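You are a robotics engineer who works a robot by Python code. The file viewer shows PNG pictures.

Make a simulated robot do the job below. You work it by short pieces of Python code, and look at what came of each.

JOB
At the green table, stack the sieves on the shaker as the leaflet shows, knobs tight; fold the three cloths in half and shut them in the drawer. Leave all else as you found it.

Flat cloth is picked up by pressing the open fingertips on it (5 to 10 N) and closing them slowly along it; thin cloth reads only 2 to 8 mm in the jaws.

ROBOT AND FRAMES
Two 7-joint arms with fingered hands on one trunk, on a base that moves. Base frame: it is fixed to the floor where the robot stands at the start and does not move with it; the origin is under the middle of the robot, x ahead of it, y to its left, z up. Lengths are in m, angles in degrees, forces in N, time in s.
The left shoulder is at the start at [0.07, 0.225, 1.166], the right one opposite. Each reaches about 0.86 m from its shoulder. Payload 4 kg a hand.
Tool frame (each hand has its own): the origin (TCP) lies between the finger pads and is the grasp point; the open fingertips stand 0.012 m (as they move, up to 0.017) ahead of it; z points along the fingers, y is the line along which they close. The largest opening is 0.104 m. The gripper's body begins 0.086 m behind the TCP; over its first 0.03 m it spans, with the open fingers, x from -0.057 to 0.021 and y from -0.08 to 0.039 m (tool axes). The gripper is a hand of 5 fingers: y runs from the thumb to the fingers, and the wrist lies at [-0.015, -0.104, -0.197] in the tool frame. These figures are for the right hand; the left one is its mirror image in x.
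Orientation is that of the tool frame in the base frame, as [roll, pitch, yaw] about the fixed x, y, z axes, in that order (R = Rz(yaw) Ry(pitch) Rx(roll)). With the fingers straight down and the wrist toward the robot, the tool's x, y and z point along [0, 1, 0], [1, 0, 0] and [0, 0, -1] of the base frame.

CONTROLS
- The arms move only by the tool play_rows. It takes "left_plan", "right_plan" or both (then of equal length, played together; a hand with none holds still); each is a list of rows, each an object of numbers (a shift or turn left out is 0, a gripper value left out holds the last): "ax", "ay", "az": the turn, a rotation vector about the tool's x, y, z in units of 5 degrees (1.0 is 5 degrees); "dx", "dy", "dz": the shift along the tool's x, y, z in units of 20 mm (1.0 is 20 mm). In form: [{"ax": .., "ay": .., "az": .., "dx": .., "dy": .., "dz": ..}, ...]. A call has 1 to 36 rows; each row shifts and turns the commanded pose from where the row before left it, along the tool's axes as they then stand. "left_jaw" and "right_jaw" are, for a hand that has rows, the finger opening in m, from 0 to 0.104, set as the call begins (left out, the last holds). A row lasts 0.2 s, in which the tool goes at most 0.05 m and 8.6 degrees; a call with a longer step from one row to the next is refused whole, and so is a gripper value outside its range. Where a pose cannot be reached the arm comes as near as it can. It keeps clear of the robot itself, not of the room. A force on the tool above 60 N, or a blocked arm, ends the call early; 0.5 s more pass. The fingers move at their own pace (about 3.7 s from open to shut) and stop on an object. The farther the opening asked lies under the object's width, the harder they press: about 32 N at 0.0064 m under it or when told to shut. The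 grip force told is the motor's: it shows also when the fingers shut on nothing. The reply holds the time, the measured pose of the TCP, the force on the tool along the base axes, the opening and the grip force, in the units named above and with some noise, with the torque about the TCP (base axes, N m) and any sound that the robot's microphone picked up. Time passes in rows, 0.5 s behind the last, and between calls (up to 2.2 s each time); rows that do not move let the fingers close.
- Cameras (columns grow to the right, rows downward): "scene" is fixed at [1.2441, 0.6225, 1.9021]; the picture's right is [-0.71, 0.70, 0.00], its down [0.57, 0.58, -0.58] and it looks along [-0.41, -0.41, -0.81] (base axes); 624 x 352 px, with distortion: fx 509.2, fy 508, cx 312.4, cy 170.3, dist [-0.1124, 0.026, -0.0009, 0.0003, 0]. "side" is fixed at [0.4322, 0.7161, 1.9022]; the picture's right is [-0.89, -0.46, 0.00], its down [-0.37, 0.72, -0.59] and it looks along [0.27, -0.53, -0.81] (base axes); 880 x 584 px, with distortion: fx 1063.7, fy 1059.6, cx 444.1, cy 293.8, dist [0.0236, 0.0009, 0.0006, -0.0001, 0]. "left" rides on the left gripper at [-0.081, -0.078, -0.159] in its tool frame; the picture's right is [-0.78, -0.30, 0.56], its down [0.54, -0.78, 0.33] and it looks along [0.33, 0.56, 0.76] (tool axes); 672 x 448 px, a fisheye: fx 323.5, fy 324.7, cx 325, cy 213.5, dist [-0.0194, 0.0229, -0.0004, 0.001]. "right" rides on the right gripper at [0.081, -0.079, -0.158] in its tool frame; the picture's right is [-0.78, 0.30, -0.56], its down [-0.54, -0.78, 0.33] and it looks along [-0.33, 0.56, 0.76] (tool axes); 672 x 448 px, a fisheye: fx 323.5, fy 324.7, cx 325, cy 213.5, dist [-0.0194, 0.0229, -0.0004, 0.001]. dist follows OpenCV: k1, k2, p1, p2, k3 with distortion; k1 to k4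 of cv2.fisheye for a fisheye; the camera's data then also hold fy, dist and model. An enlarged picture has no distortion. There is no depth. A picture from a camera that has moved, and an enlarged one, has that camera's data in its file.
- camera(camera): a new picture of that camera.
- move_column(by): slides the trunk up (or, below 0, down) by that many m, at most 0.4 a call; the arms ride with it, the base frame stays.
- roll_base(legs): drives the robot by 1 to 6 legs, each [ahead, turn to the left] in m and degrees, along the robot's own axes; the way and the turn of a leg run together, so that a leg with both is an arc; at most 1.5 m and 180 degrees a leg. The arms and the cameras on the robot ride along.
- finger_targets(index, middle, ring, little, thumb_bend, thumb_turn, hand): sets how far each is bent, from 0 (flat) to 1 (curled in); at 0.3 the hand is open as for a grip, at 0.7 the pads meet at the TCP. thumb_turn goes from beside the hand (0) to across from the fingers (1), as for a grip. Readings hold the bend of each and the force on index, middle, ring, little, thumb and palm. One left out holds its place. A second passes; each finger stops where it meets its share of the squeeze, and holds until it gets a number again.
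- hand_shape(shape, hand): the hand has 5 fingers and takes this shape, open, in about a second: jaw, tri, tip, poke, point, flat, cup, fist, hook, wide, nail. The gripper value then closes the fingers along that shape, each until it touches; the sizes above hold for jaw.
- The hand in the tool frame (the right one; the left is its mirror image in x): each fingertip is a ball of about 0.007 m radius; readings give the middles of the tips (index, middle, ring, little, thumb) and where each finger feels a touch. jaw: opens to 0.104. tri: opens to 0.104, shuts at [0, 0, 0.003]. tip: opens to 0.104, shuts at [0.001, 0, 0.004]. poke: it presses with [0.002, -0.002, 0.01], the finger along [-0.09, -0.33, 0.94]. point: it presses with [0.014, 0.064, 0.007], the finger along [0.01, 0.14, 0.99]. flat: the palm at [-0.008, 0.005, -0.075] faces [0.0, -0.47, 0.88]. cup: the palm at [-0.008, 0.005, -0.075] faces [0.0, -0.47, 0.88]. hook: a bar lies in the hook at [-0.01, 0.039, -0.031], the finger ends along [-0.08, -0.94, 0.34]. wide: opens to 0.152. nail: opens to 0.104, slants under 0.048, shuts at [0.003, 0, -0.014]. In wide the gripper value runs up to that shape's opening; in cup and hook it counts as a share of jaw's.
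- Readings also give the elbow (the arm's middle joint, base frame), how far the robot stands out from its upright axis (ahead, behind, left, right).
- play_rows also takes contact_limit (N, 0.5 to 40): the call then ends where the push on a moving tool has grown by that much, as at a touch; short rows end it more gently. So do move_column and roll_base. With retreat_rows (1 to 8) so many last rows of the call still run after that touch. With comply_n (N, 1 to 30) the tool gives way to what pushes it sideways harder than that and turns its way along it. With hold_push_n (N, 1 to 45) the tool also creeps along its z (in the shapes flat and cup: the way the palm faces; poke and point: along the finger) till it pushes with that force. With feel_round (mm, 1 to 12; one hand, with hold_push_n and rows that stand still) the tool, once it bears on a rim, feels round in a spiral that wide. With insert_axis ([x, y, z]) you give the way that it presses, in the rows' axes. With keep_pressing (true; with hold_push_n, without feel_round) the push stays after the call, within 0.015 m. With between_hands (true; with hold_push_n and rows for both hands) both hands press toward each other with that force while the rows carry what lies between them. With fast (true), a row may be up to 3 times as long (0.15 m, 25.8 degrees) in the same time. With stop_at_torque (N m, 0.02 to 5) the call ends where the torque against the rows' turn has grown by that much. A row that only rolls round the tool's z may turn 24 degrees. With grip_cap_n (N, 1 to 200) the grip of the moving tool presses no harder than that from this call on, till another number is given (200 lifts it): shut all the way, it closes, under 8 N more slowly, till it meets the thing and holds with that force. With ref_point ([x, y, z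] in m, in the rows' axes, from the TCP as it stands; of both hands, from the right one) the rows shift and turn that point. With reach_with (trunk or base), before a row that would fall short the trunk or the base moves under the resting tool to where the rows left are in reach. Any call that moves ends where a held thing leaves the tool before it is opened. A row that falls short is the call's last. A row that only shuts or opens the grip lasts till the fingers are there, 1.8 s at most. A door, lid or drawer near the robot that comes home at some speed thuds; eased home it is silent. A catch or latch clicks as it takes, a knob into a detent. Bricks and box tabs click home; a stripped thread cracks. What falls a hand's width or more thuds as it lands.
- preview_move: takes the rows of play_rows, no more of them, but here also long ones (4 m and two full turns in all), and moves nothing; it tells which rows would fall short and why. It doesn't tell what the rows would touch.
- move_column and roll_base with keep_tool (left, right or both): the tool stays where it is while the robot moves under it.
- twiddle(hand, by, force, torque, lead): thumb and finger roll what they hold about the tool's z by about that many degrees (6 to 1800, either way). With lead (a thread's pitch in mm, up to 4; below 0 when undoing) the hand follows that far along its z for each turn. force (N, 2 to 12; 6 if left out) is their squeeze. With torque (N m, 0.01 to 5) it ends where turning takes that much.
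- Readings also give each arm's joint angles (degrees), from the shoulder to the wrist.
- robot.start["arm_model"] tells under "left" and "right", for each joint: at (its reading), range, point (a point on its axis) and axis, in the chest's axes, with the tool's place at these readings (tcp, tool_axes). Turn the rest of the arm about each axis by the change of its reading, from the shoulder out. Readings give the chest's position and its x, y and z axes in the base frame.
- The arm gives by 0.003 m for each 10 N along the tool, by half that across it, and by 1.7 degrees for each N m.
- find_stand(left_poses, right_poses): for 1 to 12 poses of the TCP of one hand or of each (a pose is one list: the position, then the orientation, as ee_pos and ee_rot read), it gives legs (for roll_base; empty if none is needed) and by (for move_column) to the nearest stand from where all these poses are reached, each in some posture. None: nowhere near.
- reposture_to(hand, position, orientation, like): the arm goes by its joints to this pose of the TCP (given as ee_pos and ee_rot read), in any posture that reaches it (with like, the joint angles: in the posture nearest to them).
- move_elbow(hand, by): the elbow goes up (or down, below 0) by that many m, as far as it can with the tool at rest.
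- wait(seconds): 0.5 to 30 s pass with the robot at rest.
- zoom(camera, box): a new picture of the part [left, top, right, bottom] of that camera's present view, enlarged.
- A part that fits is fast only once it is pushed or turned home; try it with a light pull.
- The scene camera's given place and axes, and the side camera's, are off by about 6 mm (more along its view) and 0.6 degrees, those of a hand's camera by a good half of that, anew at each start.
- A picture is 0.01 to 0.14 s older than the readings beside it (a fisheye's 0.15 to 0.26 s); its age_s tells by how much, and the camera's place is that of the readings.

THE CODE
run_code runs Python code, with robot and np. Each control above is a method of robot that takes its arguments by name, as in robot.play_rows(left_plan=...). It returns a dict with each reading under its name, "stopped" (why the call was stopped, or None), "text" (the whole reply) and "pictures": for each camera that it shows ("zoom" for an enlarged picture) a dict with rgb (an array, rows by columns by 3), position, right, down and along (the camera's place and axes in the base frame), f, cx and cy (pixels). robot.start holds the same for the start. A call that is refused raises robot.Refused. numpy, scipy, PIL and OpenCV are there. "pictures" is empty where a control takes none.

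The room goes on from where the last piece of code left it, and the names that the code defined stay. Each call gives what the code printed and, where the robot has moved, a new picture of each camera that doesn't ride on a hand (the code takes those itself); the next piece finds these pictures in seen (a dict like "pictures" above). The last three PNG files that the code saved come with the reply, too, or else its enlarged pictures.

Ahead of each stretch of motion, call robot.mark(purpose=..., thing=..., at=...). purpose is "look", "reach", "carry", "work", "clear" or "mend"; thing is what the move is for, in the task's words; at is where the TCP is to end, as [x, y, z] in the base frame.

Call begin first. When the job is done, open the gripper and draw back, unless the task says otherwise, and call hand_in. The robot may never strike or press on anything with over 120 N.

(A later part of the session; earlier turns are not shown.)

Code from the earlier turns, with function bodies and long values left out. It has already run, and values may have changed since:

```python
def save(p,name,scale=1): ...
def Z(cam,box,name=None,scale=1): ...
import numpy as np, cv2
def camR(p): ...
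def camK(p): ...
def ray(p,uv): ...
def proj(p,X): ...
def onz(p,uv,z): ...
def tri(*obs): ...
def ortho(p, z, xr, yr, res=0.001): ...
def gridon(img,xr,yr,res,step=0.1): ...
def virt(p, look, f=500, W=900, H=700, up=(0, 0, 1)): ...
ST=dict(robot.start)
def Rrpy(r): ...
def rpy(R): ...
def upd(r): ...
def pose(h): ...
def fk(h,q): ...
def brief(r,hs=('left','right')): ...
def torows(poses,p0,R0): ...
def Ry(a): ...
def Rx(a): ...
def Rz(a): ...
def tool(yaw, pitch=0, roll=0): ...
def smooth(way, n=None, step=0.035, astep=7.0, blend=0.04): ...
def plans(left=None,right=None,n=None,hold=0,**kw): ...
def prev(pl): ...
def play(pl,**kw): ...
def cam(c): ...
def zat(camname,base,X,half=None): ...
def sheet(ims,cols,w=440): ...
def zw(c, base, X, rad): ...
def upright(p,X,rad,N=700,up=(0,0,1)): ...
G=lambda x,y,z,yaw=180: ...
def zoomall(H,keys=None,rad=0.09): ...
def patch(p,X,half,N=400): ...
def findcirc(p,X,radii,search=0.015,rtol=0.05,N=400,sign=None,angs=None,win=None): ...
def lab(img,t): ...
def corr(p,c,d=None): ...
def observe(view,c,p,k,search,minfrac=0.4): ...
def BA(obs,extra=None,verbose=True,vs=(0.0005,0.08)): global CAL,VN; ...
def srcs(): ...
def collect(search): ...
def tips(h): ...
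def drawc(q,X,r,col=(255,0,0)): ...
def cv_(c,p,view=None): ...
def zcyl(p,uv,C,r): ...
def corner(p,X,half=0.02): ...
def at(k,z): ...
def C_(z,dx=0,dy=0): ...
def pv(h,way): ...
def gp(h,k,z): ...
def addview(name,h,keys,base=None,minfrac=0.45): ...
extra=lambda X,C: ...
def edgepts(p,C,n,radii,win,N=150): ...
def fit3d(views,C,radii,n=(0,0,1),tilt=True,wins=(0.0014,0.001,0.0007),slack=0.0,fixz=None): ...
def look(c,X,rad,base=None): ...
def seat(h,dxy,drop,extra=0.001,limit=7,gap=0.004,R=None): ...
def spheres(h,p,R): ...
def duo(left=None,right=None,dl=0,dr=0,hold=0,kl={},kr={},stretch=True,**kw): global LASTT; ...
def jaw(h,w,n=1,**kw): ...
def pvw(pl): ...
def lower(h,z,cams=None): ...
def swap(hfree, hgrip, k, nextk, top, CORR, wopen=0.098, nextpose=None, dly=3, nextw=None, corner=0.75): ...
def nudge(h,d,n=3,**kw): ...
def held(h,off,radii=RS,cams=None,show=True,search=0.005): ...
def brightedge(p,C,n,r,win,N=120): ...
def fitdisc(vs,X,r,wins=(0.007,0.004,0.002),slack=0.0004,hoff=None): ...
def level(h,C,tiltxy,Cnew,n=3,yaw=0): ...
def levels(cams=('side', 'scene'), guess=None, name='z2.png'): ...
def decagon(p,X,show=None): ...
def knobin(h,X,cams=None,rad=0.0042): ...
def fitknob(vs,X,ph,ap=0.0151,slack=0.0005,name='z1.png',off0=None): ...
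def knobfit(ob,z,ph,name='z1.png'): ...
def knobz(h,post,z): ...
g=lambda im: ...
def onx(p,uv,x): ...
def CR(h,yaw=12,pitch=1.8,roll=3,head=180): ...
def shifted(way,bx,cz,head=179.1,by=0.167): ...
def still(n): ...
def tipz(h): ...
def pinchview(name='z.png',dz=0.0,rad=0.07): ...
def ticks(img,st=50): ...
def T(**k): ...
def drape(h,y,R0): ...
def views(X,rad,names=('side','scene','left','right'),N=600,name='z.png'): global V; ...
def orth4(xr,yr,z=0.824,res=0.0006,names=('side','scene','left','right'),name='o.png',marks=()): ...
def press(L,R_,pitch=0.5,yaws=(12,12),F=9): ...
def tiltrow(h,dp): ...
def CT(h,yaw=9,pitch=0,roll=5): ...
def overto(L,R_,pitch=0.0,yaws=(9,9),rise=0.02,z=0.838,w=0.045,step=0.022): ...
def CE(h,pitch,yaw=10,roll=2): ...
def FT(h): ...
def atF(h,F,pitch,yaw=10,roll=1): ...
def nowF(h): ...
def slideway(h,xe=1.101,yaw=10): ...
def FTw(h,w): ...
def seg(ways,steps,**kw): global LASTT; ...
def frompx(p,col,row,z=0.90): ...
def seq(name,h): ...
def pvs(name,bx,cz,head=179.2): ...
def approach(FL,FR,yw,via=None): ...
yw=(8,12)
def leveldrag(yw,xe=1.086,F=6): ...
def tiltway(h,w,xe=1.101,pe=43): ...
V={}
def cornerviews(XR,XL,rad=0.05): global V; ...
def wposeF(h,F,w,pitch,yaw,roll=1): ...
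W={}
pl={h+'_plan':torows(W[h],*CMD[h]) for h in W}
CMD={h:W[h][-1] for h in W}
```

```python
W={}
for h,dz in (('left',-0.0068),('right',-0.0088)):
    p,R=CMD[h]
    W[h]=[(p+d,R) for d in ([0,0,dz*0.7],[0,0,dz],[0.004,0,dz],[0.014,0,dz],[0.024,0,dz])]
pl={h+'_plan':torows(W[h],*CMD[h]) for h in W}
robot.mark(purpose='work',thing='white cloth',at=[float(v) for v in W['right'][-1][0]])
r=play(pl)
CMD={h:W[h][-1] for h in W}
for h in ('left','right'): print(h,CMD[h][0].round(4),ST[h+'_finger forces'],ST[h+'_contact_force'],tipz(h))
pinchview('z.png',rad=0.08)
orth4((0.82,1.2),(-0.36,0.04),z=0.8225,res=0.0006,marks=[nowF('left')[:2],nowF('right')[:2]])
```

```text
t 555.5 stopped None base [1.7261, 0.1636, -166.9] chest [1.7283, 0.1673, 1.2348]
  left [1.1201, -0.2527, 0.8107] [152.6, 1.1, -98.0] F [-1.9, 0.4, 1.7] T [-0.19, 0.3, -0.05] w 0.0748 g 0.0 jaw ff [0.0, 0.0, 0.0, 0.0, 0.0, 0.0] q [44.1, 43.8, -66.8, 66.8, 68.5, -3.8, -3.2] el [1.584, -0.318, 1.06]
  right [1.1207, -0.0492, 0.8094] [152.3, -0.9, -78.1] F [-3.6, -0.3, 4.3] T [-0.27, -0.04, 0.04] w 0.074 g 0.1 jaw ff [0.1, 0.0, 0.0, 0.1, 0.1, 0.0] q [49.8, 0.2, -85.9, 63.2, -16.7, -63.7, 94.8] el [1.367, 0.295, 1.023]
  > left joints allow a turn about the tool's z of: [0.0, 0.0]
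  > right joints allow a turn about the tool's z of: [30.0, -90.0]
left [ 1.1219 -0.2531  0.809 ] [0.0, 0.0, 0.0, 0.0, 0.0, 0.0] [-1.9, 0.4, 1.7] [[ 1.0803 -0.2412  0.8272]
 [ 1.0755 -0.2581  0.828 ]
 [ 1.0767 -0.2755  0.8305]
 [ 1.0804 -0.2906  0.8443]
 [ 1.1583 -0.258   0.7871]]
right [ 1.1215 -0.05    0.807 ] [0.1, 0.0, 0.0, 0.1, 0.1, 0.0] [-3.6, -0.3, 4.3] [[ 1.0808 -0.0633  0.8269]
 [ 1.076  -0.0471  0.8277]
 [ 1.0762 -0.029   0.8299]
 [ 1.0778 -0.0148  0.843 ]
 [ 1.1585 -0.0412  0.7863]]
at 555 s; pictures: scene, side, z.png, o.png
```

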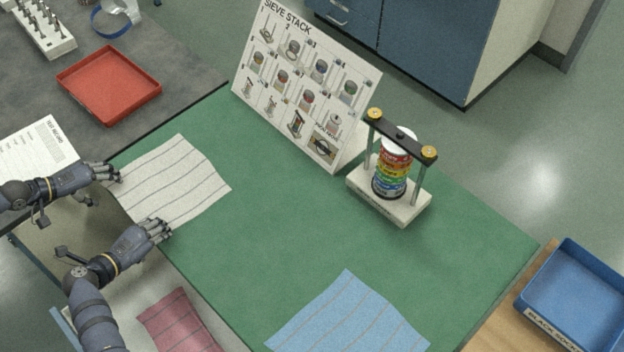

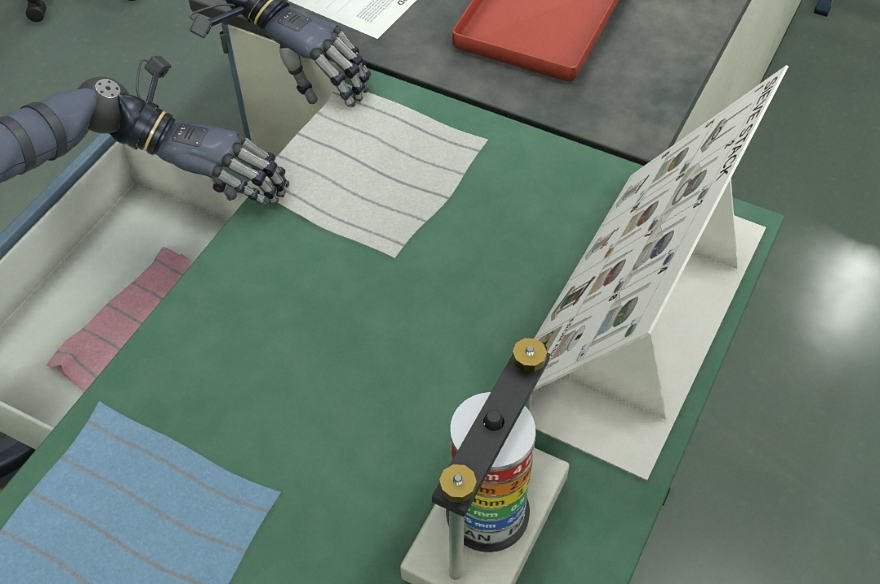

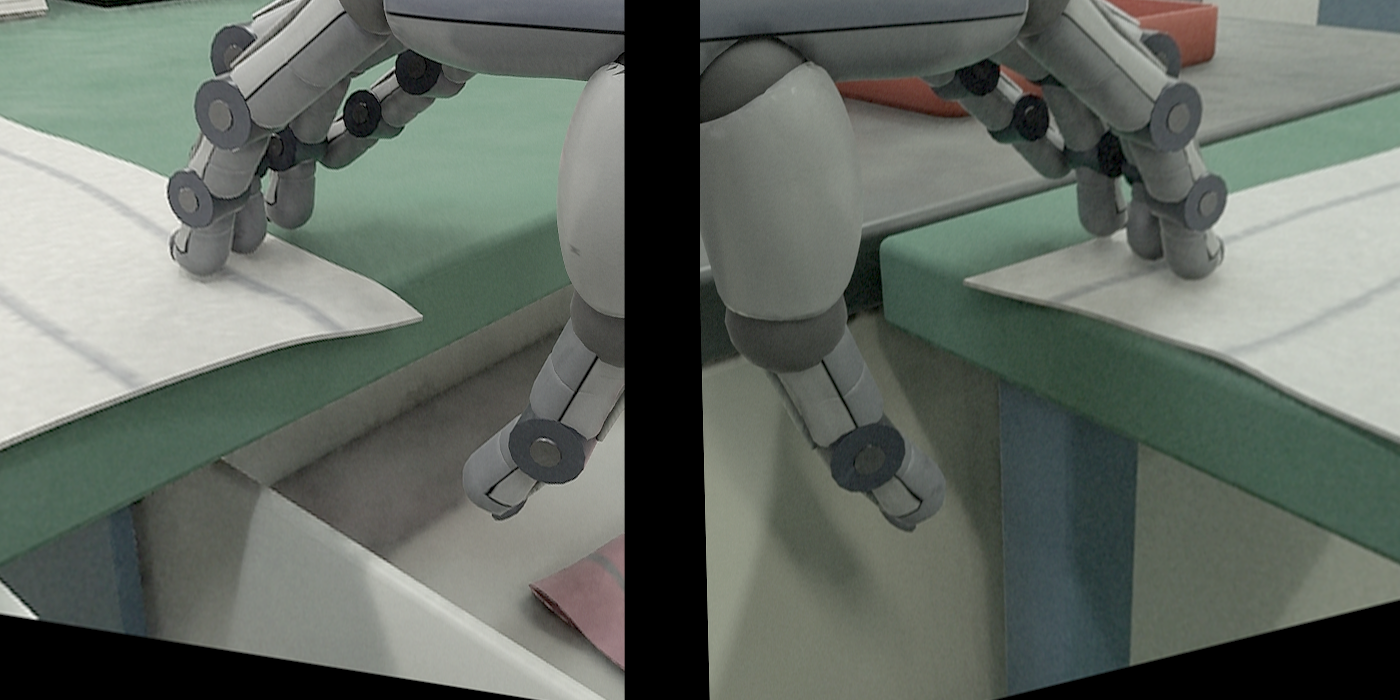

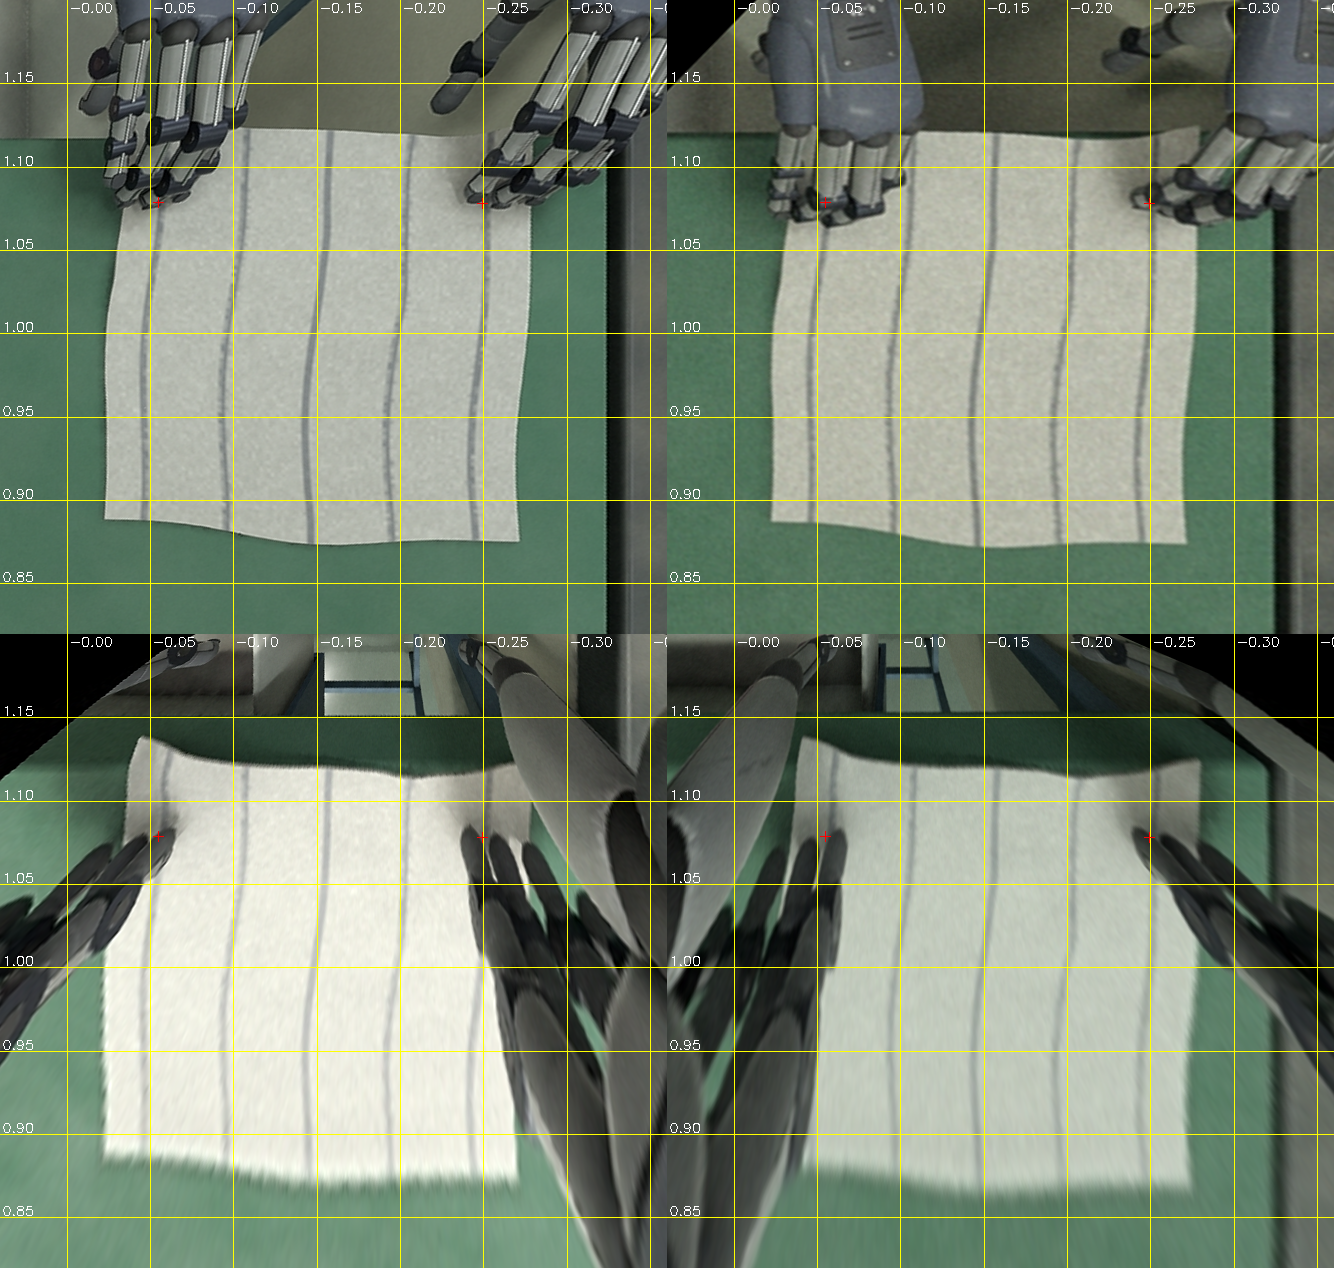

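```python
W={}
for h,dz,dx in (('left',-0.0052,0.016),('right',-0.0038,0.012)):
    p,R=CMD[h]
    W[h]=[(p+[0,0,dz],R)]+[(p+[dx*k/5,0,dz],R) for k in range(1,6)]
pl={h+'_plan':torows(W[h],*CMD[h]) for h in W}
robot.mark(purpose='work',thing='white cloth',at=[float(v) for v in W['right'][-1][0]])
r=play(pl)
CMD={h:W[h][-1] for h in W}
for h in ('left','right'): print(h,CMD[h][0].round(4),ST[h+'_finger forces'],ST[h+'_contact_force'],tipz(h))
pinchview('z.png',rad=0.08)
orth4((0.82,1.2),(-0.36,0.04),z=0.8225,res=0.0006,marks=[nowF('left')[:2],nowF('right')[:2]])
```

```text
t 557.4 stopped None base [1.7261, 0.1636, -166.9] chest [1.7288, 0.1679, 1.2359]
  left [1.1339, -0.2525, 0.81] [151.8, 1.1, -98.0] F [-6.1, -1.8, 6.6] T [-0.02, 0.47, -0.38] w 0.075 g 0.1 jaw ff [0.0, 0.0, 0.0, 0.0, 0.1, 0.0] q [39.3, 44.8, -61.1, 69.7, 64.6, -4.3, -2.7] el [1.601, -0.319, 1.051]
  right [1.1314, -0.0493, 0.8096] [152.0, -1.1, -78.2] F [-5.1, -0.6, 8.1] T [-0.41, 0.22, -0.04] w 0.0748 g 0.1 jaw ff [0.2, 0.0, 0.0, 0.1, 0.1, 0.0] q [49.3, 0.5, -86.8, 65.0, -17.3, -65.3, 95.7] el [1.369, 0.297, 1.021]
  > left joints allow a turn about the tool's z of: [0.0, 0.0]
  > right joints allow a turn about the tool's z of: [30.0, -140.0]
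left [ 1.1379 -0.2531  0.8038] [0.0, 0.0, 0.0, 0.0, 0.1, 0.0] [-6.1, -1.8, 6.6] [[ 1.0945 -0.24    0.8272]
 [ 1.0896 -0.2579  0.8279]
 [ 1.0908 -0.2753  0.8303]
 [ 1.0946 -0.2905  0.8441]
 [ 1.1718 -0.2578  0.7859]]
right [ 1.1335 -0.05    0.8032] [0.2, 0.0, 0.0, 0.1, 0.1, 0.0] [-5.1, -0.6, 8.1] [[ 1.0931 -0.0628  0.8262]
 [ 1.0873 -0.0467  0.8273]
 [ 1.087  -0.0289  0.8302]
 [ 1.0887 -0.0146  0.8432]
 [ 1.1692 -0.0415  0.7863]]
at 557 s; pictures: scene, side, z.png, o.png
```

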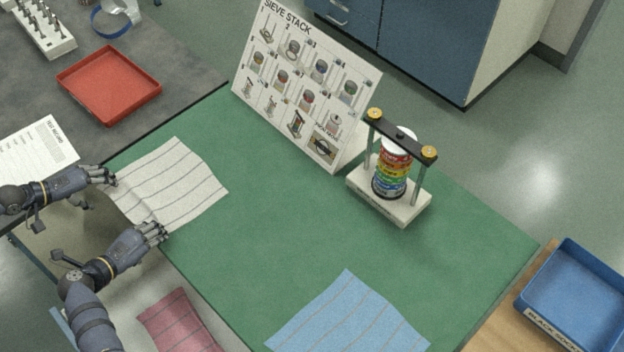

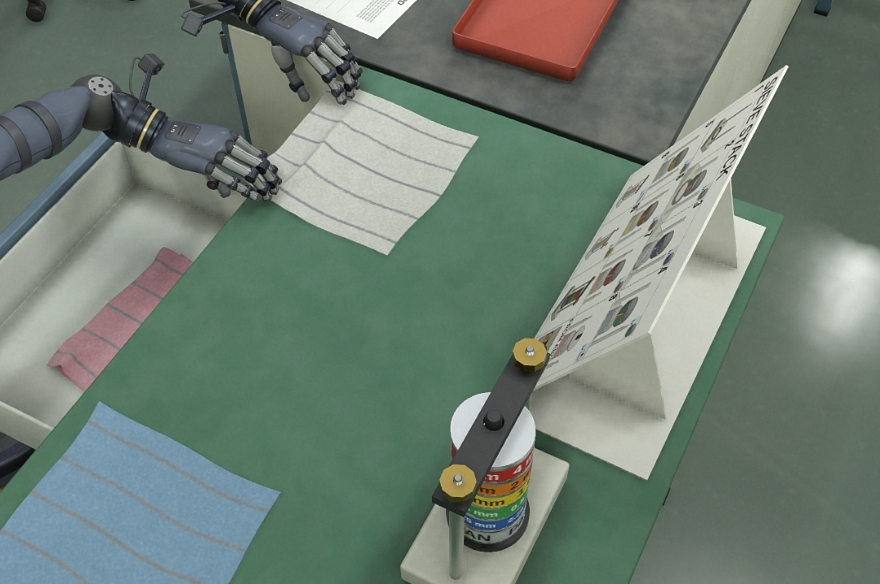

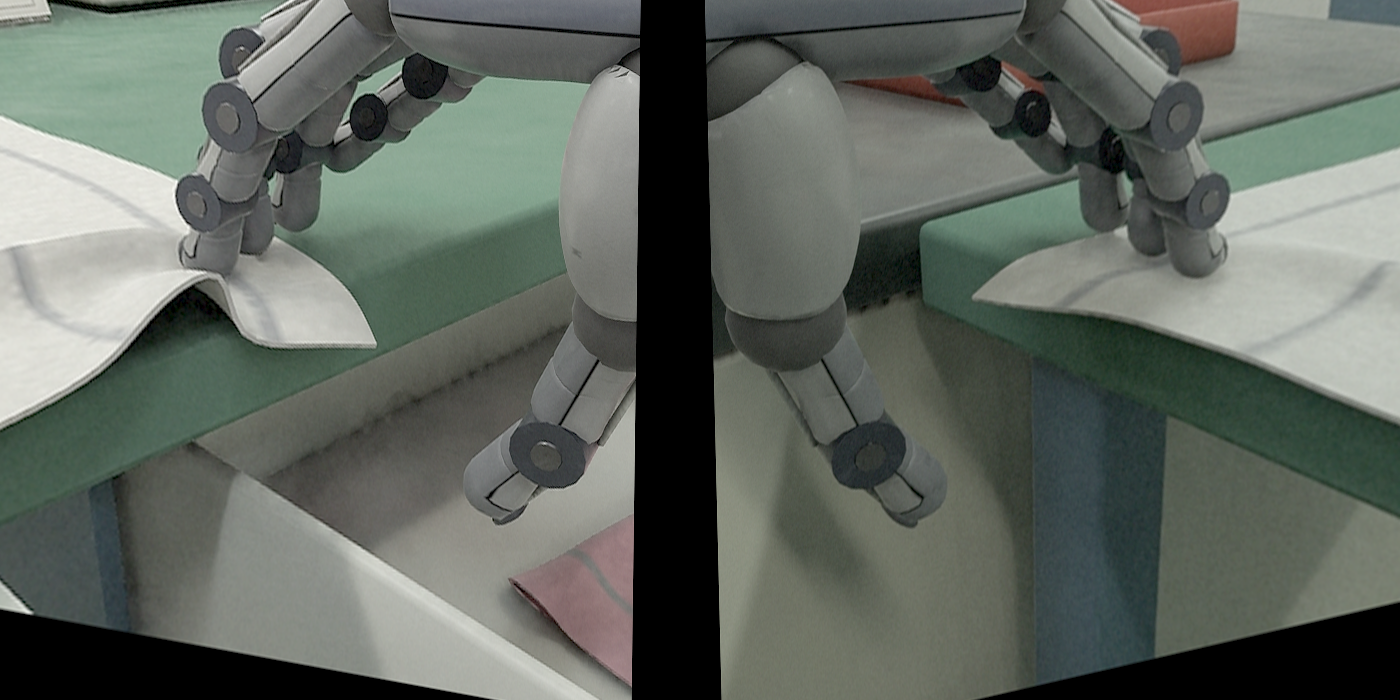

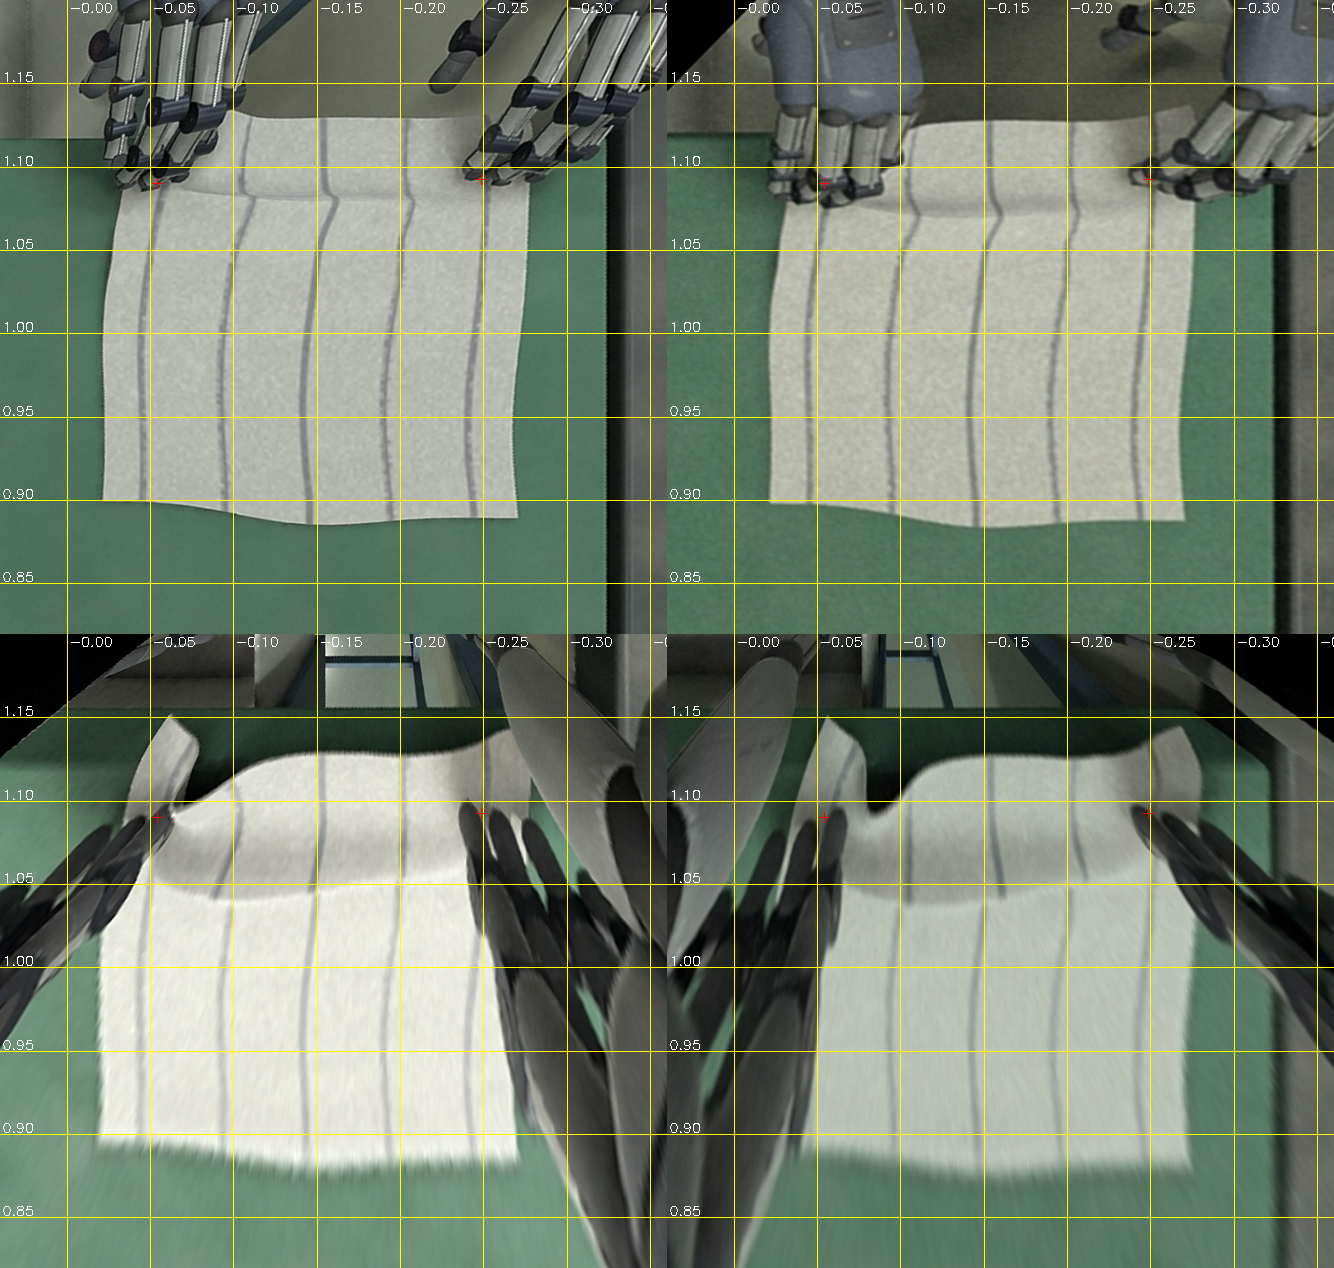

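```python
cornerviews((1.128,-0.06,0.818),(1.128,-0.255,0.818),0.06)
```

```text
at 557 s; pictures: z.png
```

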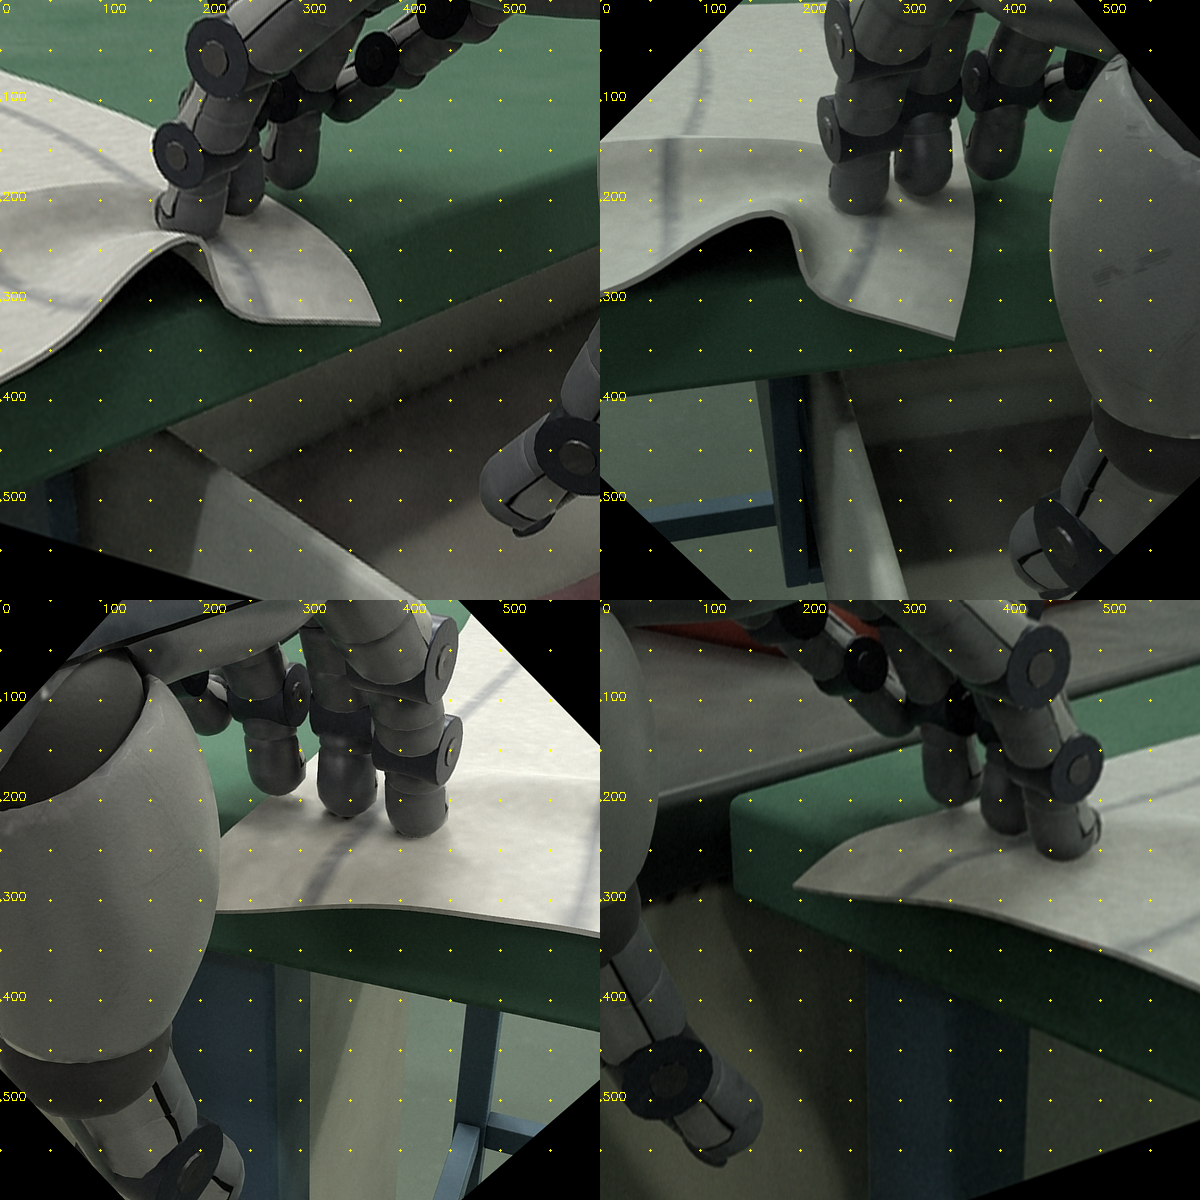

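```python
print('Rcorner',T(leftR=(380,321),rightR=(355,338)),'Rstripe',T(leftR=(268,320),rightR=(238,306)),'arch',T(leftR=(185,235),rightR=(168,213)))
print('Lstripe',T(leftL=(305,306),rightL=(300,298)),'Lcorner',T(leftL=(185,312),rightL=(193,286)))
print('idx',T(leftR=(195,208),rightR=(259,186)),T(leftL=(415,208),rightL=(460,229)))
```

```text
Rcorner (array([ 1.143, -0.053,  0.817]), array([0.0004, 0.0004])) Rstripe (array([ 1.134, -0.073,  0.821]), array([0.0008, 0.0008])) arch (array([ 1.124, -0.085,  0.838]), array([0.0003, 0.0003]))
Lstripe (array([ 1.131, -0.253,  0.819]), array([0.0007, 0.0007])) Lcorner (array([ 1.14 , -0.275,  0.818]), array([0.0005, 0.0005]))
idx (array([ 1.097, -0.062,  0.83 ]), array([0.0001, 0.0001])) (array([ 1.097, -0.24 ,  0.828]), array([0.0009, 0.0009]))
at 557 s; pictures: none, as the robot has not moved
```

```python
W={}
ops=(0.0705,0.065,0.0595,0.054,0.0485,0.045,0.045)
for h,dx,yaw_ in (('left',0.012,yw[0]),('right',0.007,yw[1])):
    p,R=CMD[h]; F=p+R@FTw(h,0.075); print(h,F)
    way=[]
    for k,op in enumerate(ops):
        s=min(1,(k+1)/6.5)
        way.append(wposeF(h,F+[dx*s,0,0.001*s],op,27+16*s,yaw_))
    W[h]=way
pl={h+'_plan':torows(W[h],*CMD[h]) for h in W}
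pvw(pl)
robot.mark(purpose='work',thing='white cloth',at=[float(v) for v in W['right'][-1][0]])
r=play(pl,left_jaw=0.045,right_jaw=0.045)
CMD={h:W[h][-1] for h in W}
for h in ('left','right'): print(h,CMD[h][0].round(4),ST[h+'_finger forces'],ST[h+'_contact_force'],tipz(h))
cornerviews((1.128,-0.06,0.815),(1.128,-0.255,0.815),0.06)
orth4((0.82,1.2),(-0.36,0.04),z=0.8225,res=0.0006,names=('side','scene'),marks=[nowF('left')[:2],nowF('right')[:2]])
```

```text
left [ 1.096 -0.25   0.82 ]
right [ 1.092  -0.056   0.8194]
['every row is in reach']
t 559.3 stopped None base [1.7261, 0.1636, -166.9] chest [1.7283, 0.1671, 1.2364]
  left [1.1316, -0.2503, 0.8055] [136.8, 1.0, -98.0] F [-3.8, 0.4, 3.0] T [-0.12, 0.12, -0.23] w 0.0552 g 0.0 jaw ff [0.0, 0.0, 0.0, 0.1, 0.0, 0.0] q [40.2, 43.9, -73.0, 63.6, 66.0, 22.2, 0.6] el [1.597, -0.315, 1.048]
  right [1.1241, -0.0527, 0.806] [136.8, -1.2, -78.3] F [-0.6, 0.6, 3.4] T [-0.21, 0.09, 0.3] w 0.0508 g 15.2 jaw ff [0.0, 0.0, 0.2, 0.0, 0.0, 0.0] q [45.9, -2.8, -92.1, 56.1, -37.5, -66.9, 111.5] el [1.388, 0.282, 1.007]
  > left joints allow a turn about the tool's z of: [270.0, -10.0]
  > right joints allow a turn about the tool's z of: [20.0, -120.0]
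left [ 1.1329 -0.2507  0.8041] [0.0, 0.0, 0.0, 0.1, 0.0, 0.0] [-3.8, 0.4, 3.0] [[ 1.1033 -0.2403  0.8269]
 [ 1.0981 -0.2576  0.8305]
 [ 1.103  -0.2745  0.8274]
 [ 1.111  -0.2904  0.8354]
 [ 1.1515 -0.2522  0.7833]]
right [ 1.1238 -0.0536  0.8035] [0.0, 0.0, 0.2, 0.0, 0.0, 0.0] [-0.6, 0.6, 3.4] [[ 1.0976 -0.0637  0.8272]
 [ 1.0922 -0.048   0.8273]
 [ 1.0963 -0.0304  0.827 ]
 [ 1.0998 -0.0131  0.8353]
 [ 1.1433 -0.0493  0.7845]]
at 560 s; pictures: scene, side, z.png, o.png
```

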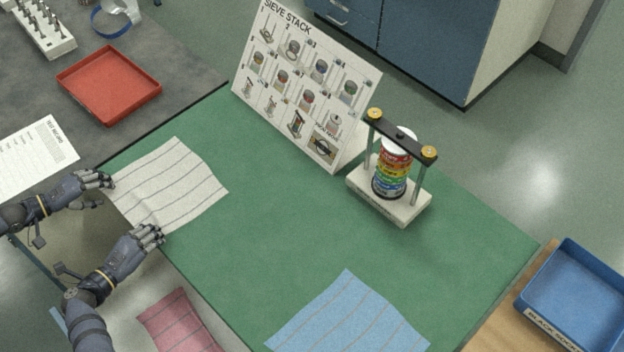

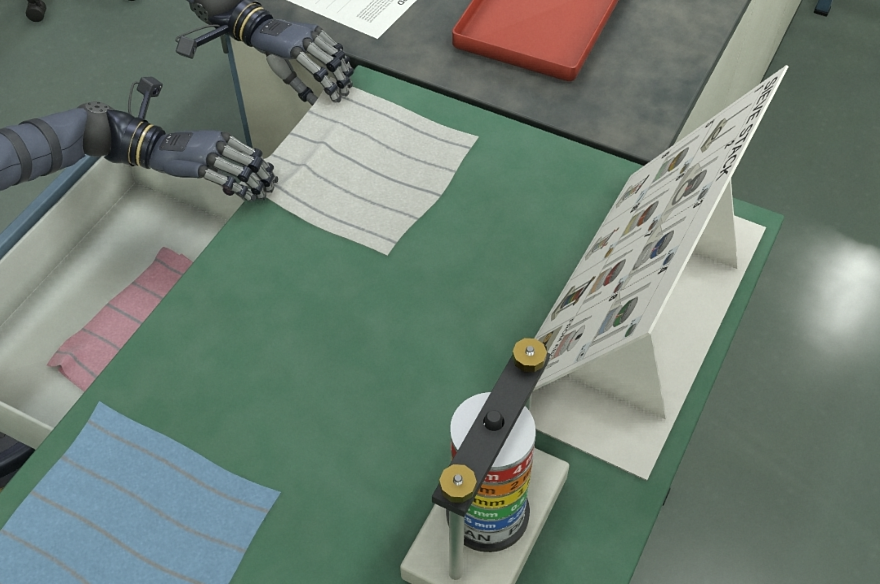

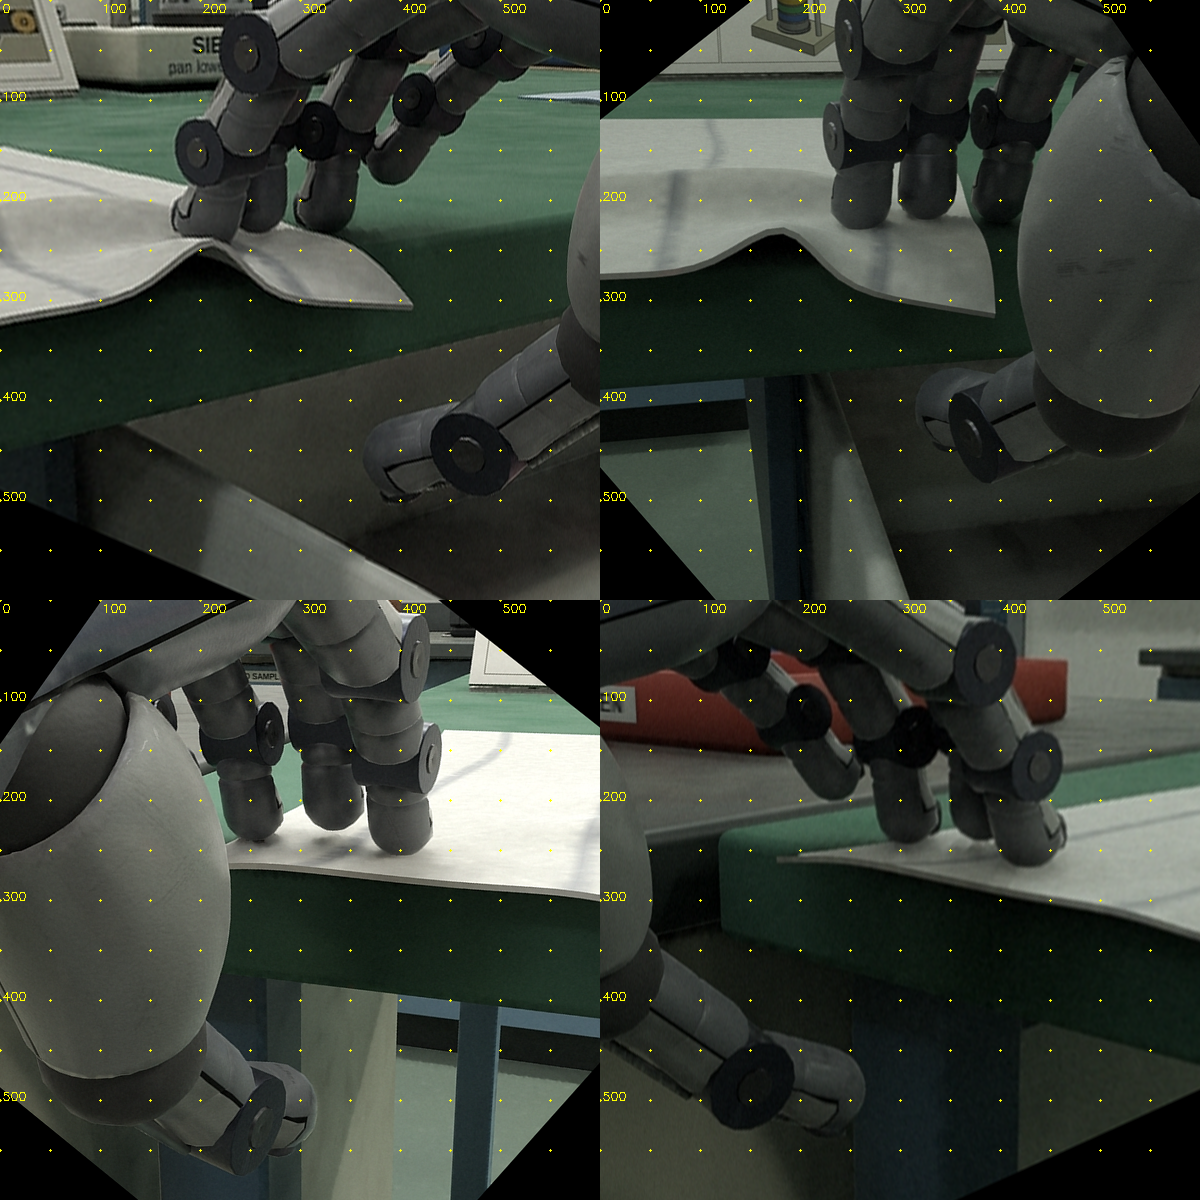

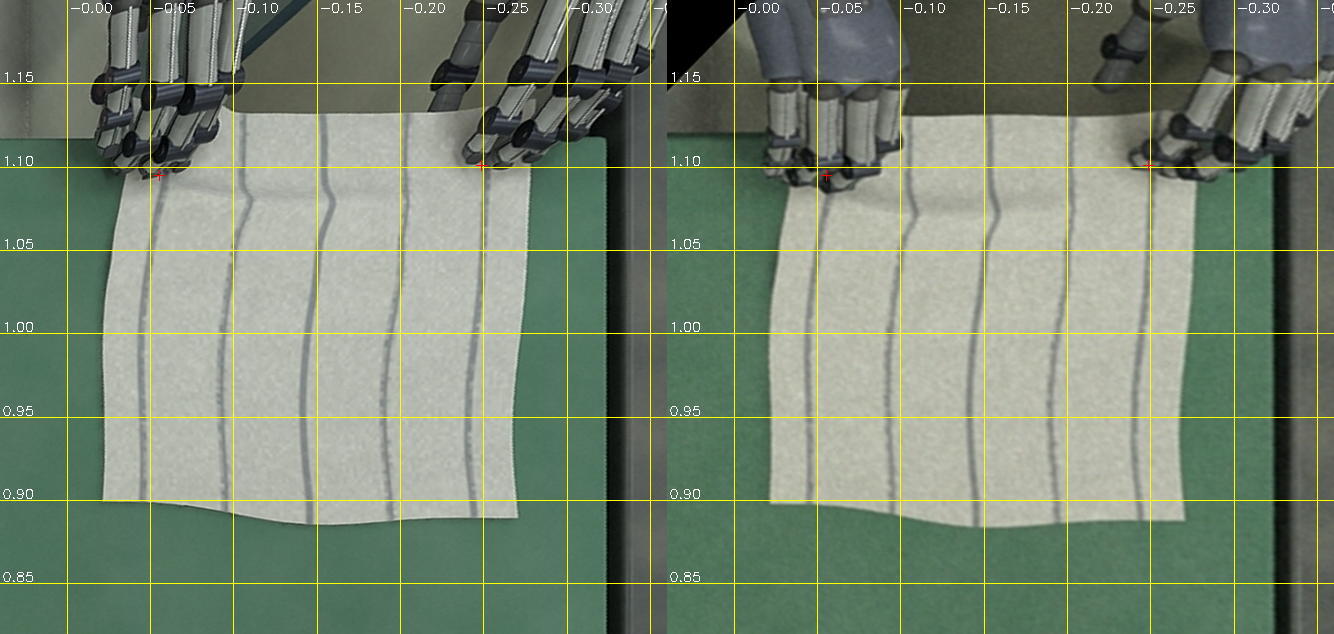

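```python
print('Rcorner',T(leftR=(412,307),rightR=(394,315)),'Rstripe',T(leftR=(308,304),rightR=(288,298)),'arch',T(leftR=(205,243),rightR=(180,231)))
print('Lstripe',T(leftL=(300,273),rightL=(285,268)))
print('idx',T(leftR=(207,205),rightR=(262,200)),T(leftL=(400,225),rightL=(430,236)),tipz('right')[0],tipz('left')[0])
for z in (0.820,0.822,0.824): print(z,onz(V['rightL'],(178,258),z).round(3))
# table face: lower edge points
pinchview('p.png',rad=0.06)
print(ST['text'])
```

```text
Rcorner (array([ 1.145, -0.046,  0.816]), array([0.0008, 0.0008])) Rstripe (array([ 1.135, -0.064,  0.817]), array([0.0008, 0.0008])) arch (array([ 1.13 , -0.083,  0.83 ]), array([0.0005, 0.0005]))
Lstripe (array([ 1.135, -0.253,  0.823]), array([0.0002, 0.0002]))
idx (array([ 1.099, -0.063,  0.83 ]), array([0.0005, 0.0005])) (array([ 1.105, -0.24 ,  0.827]), array([0.0001, 0.0001])) [ 1.0976 -0.0637  0.8272] [ 1.1033 -0.2403  0.8269]
0.82 [ 1.133 -0.286  0.82 ]
0.822 [ 1.139 -0.279  0.822]
0.824 [ 1.146 -0.271  0.824]
t: 559.3
left_ee_pos: [1.1316, -0.2503, 0.8055]
left_ee_rot: [136.8, 1.0, -98.0]
left_contact_force: [-3.8, 0.4, 3.0]
left_wrist_torque: [-0.12, 0.12, -0.23]
left_width: 0.0552
left_grip_force: 0.0
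left_shape: jaw
left_bend: [0.48, 0.44, 0.5, 0.53, 0.52, 1.0]
left_finger forces: [0.0, 0.0, 0.0, 0.1, 0.0, 0.0]
left_fingertips: [[-0.0063, 0.036, 0.0046], [0.0115, 0.0407, 0.0037], [0.0276, 0.0335, 0.0007], [0.042, 0.0318, -0.0122], [-0.0005, -0.0298, 0.0025]]
left_joint angles: [40.2, 43.9, -73.0, 63.6, 66.0, 22.2, 0.6]
left_elbow: [1.597, -0.315, 1.048]
right_ee_pos: [1.1241, -0.0527, 0.806]
right_ee_rot: [136.8, -1.2, -78.3]
right_contact_force: [-0.6, 0.6, 3.4]
right_wrist_torque: [-0.21, 0.09, 0.3]
right_width: 0.0508
right_grip_force: 15.2
right_shape: jaw
right_bend: [0.49, 0.47, 0.52, 0.52, 0.53, 1.0]
right_finger forces: [0.0, 0.0, 0.2, 0.0, 0.0, 0.0]
right_fingertips: [[0.0058, 0.035, 0.0039], [-0.0106, 0.0368, 0.005], [-0.027, 0.0313, -0.0002], [-0.0431, 0.0322, -0.0112], [0.0001, -0.0289, 0.0023]]
right_joint angles: [45.9, -2.8, -92.1, 56.1, -37.5, -66.9, 111.5]
right_elbow: [1.388, 0.282, 1.007]
left joints allow a turn about the tool's z of: [270.0, -10.0]
right joints allow a turn about the tool's z of: [20.0, -120.0]
trunk travel left (down, up): [-0.731, 0.209]
robot x, y, heading: [1.7261, 0.1636, -166.9]
stands out: [0.72, 0.27, 0.51, 0.31]
chest position: [1.7283, 0.1671, 1.2364]
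chest axes: [[-0.9741, -0.226, 0.0002], [0.226, -0.9741, 0.0002], [0.0001, 0.0003, 1.0]]
at 560 s; pictures: p.png
```

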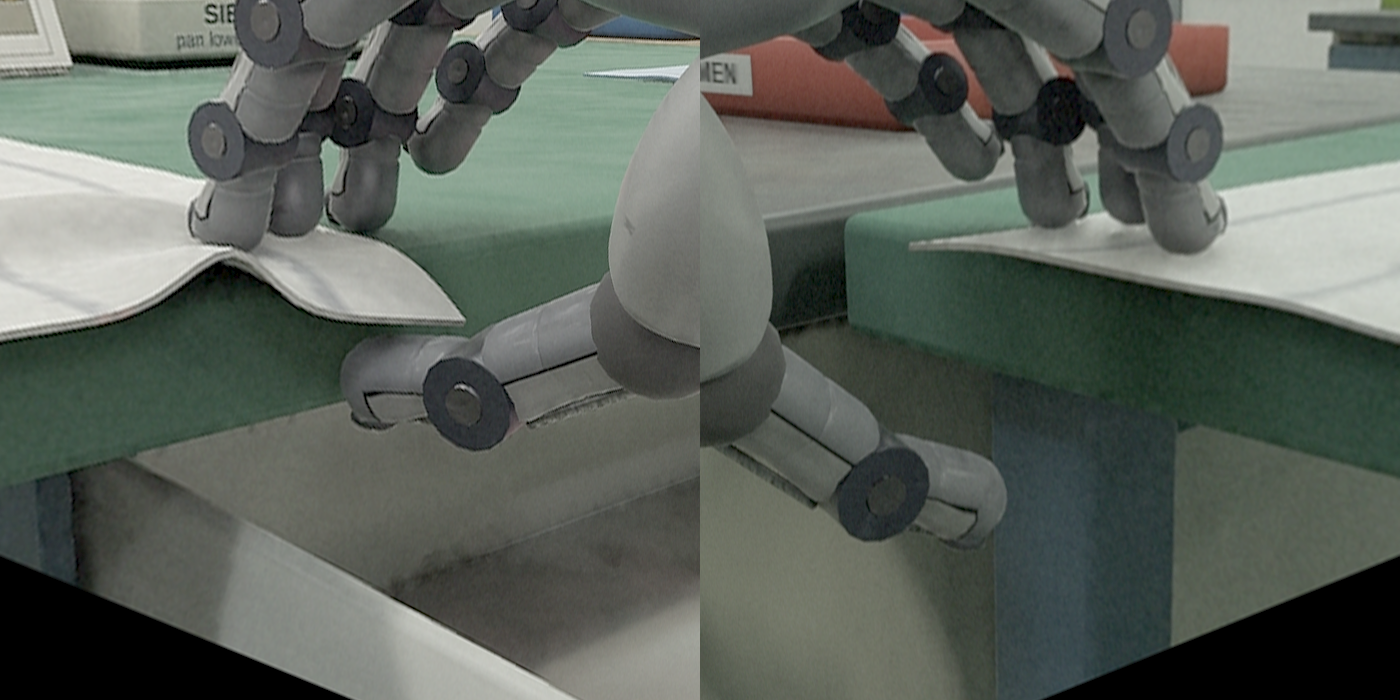

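```python
r=robot.camera(camera='left'); print(r['text'][:1500]); print(r.keys())
cornerviews((1.128,-0.06,0.815),(1.128,-0.255,0.815),0.06)
```

```text
taken
dict_keys(['stopped', 'text', 'taken', 'pictures'])
at 560 s; pictures: z.png
```

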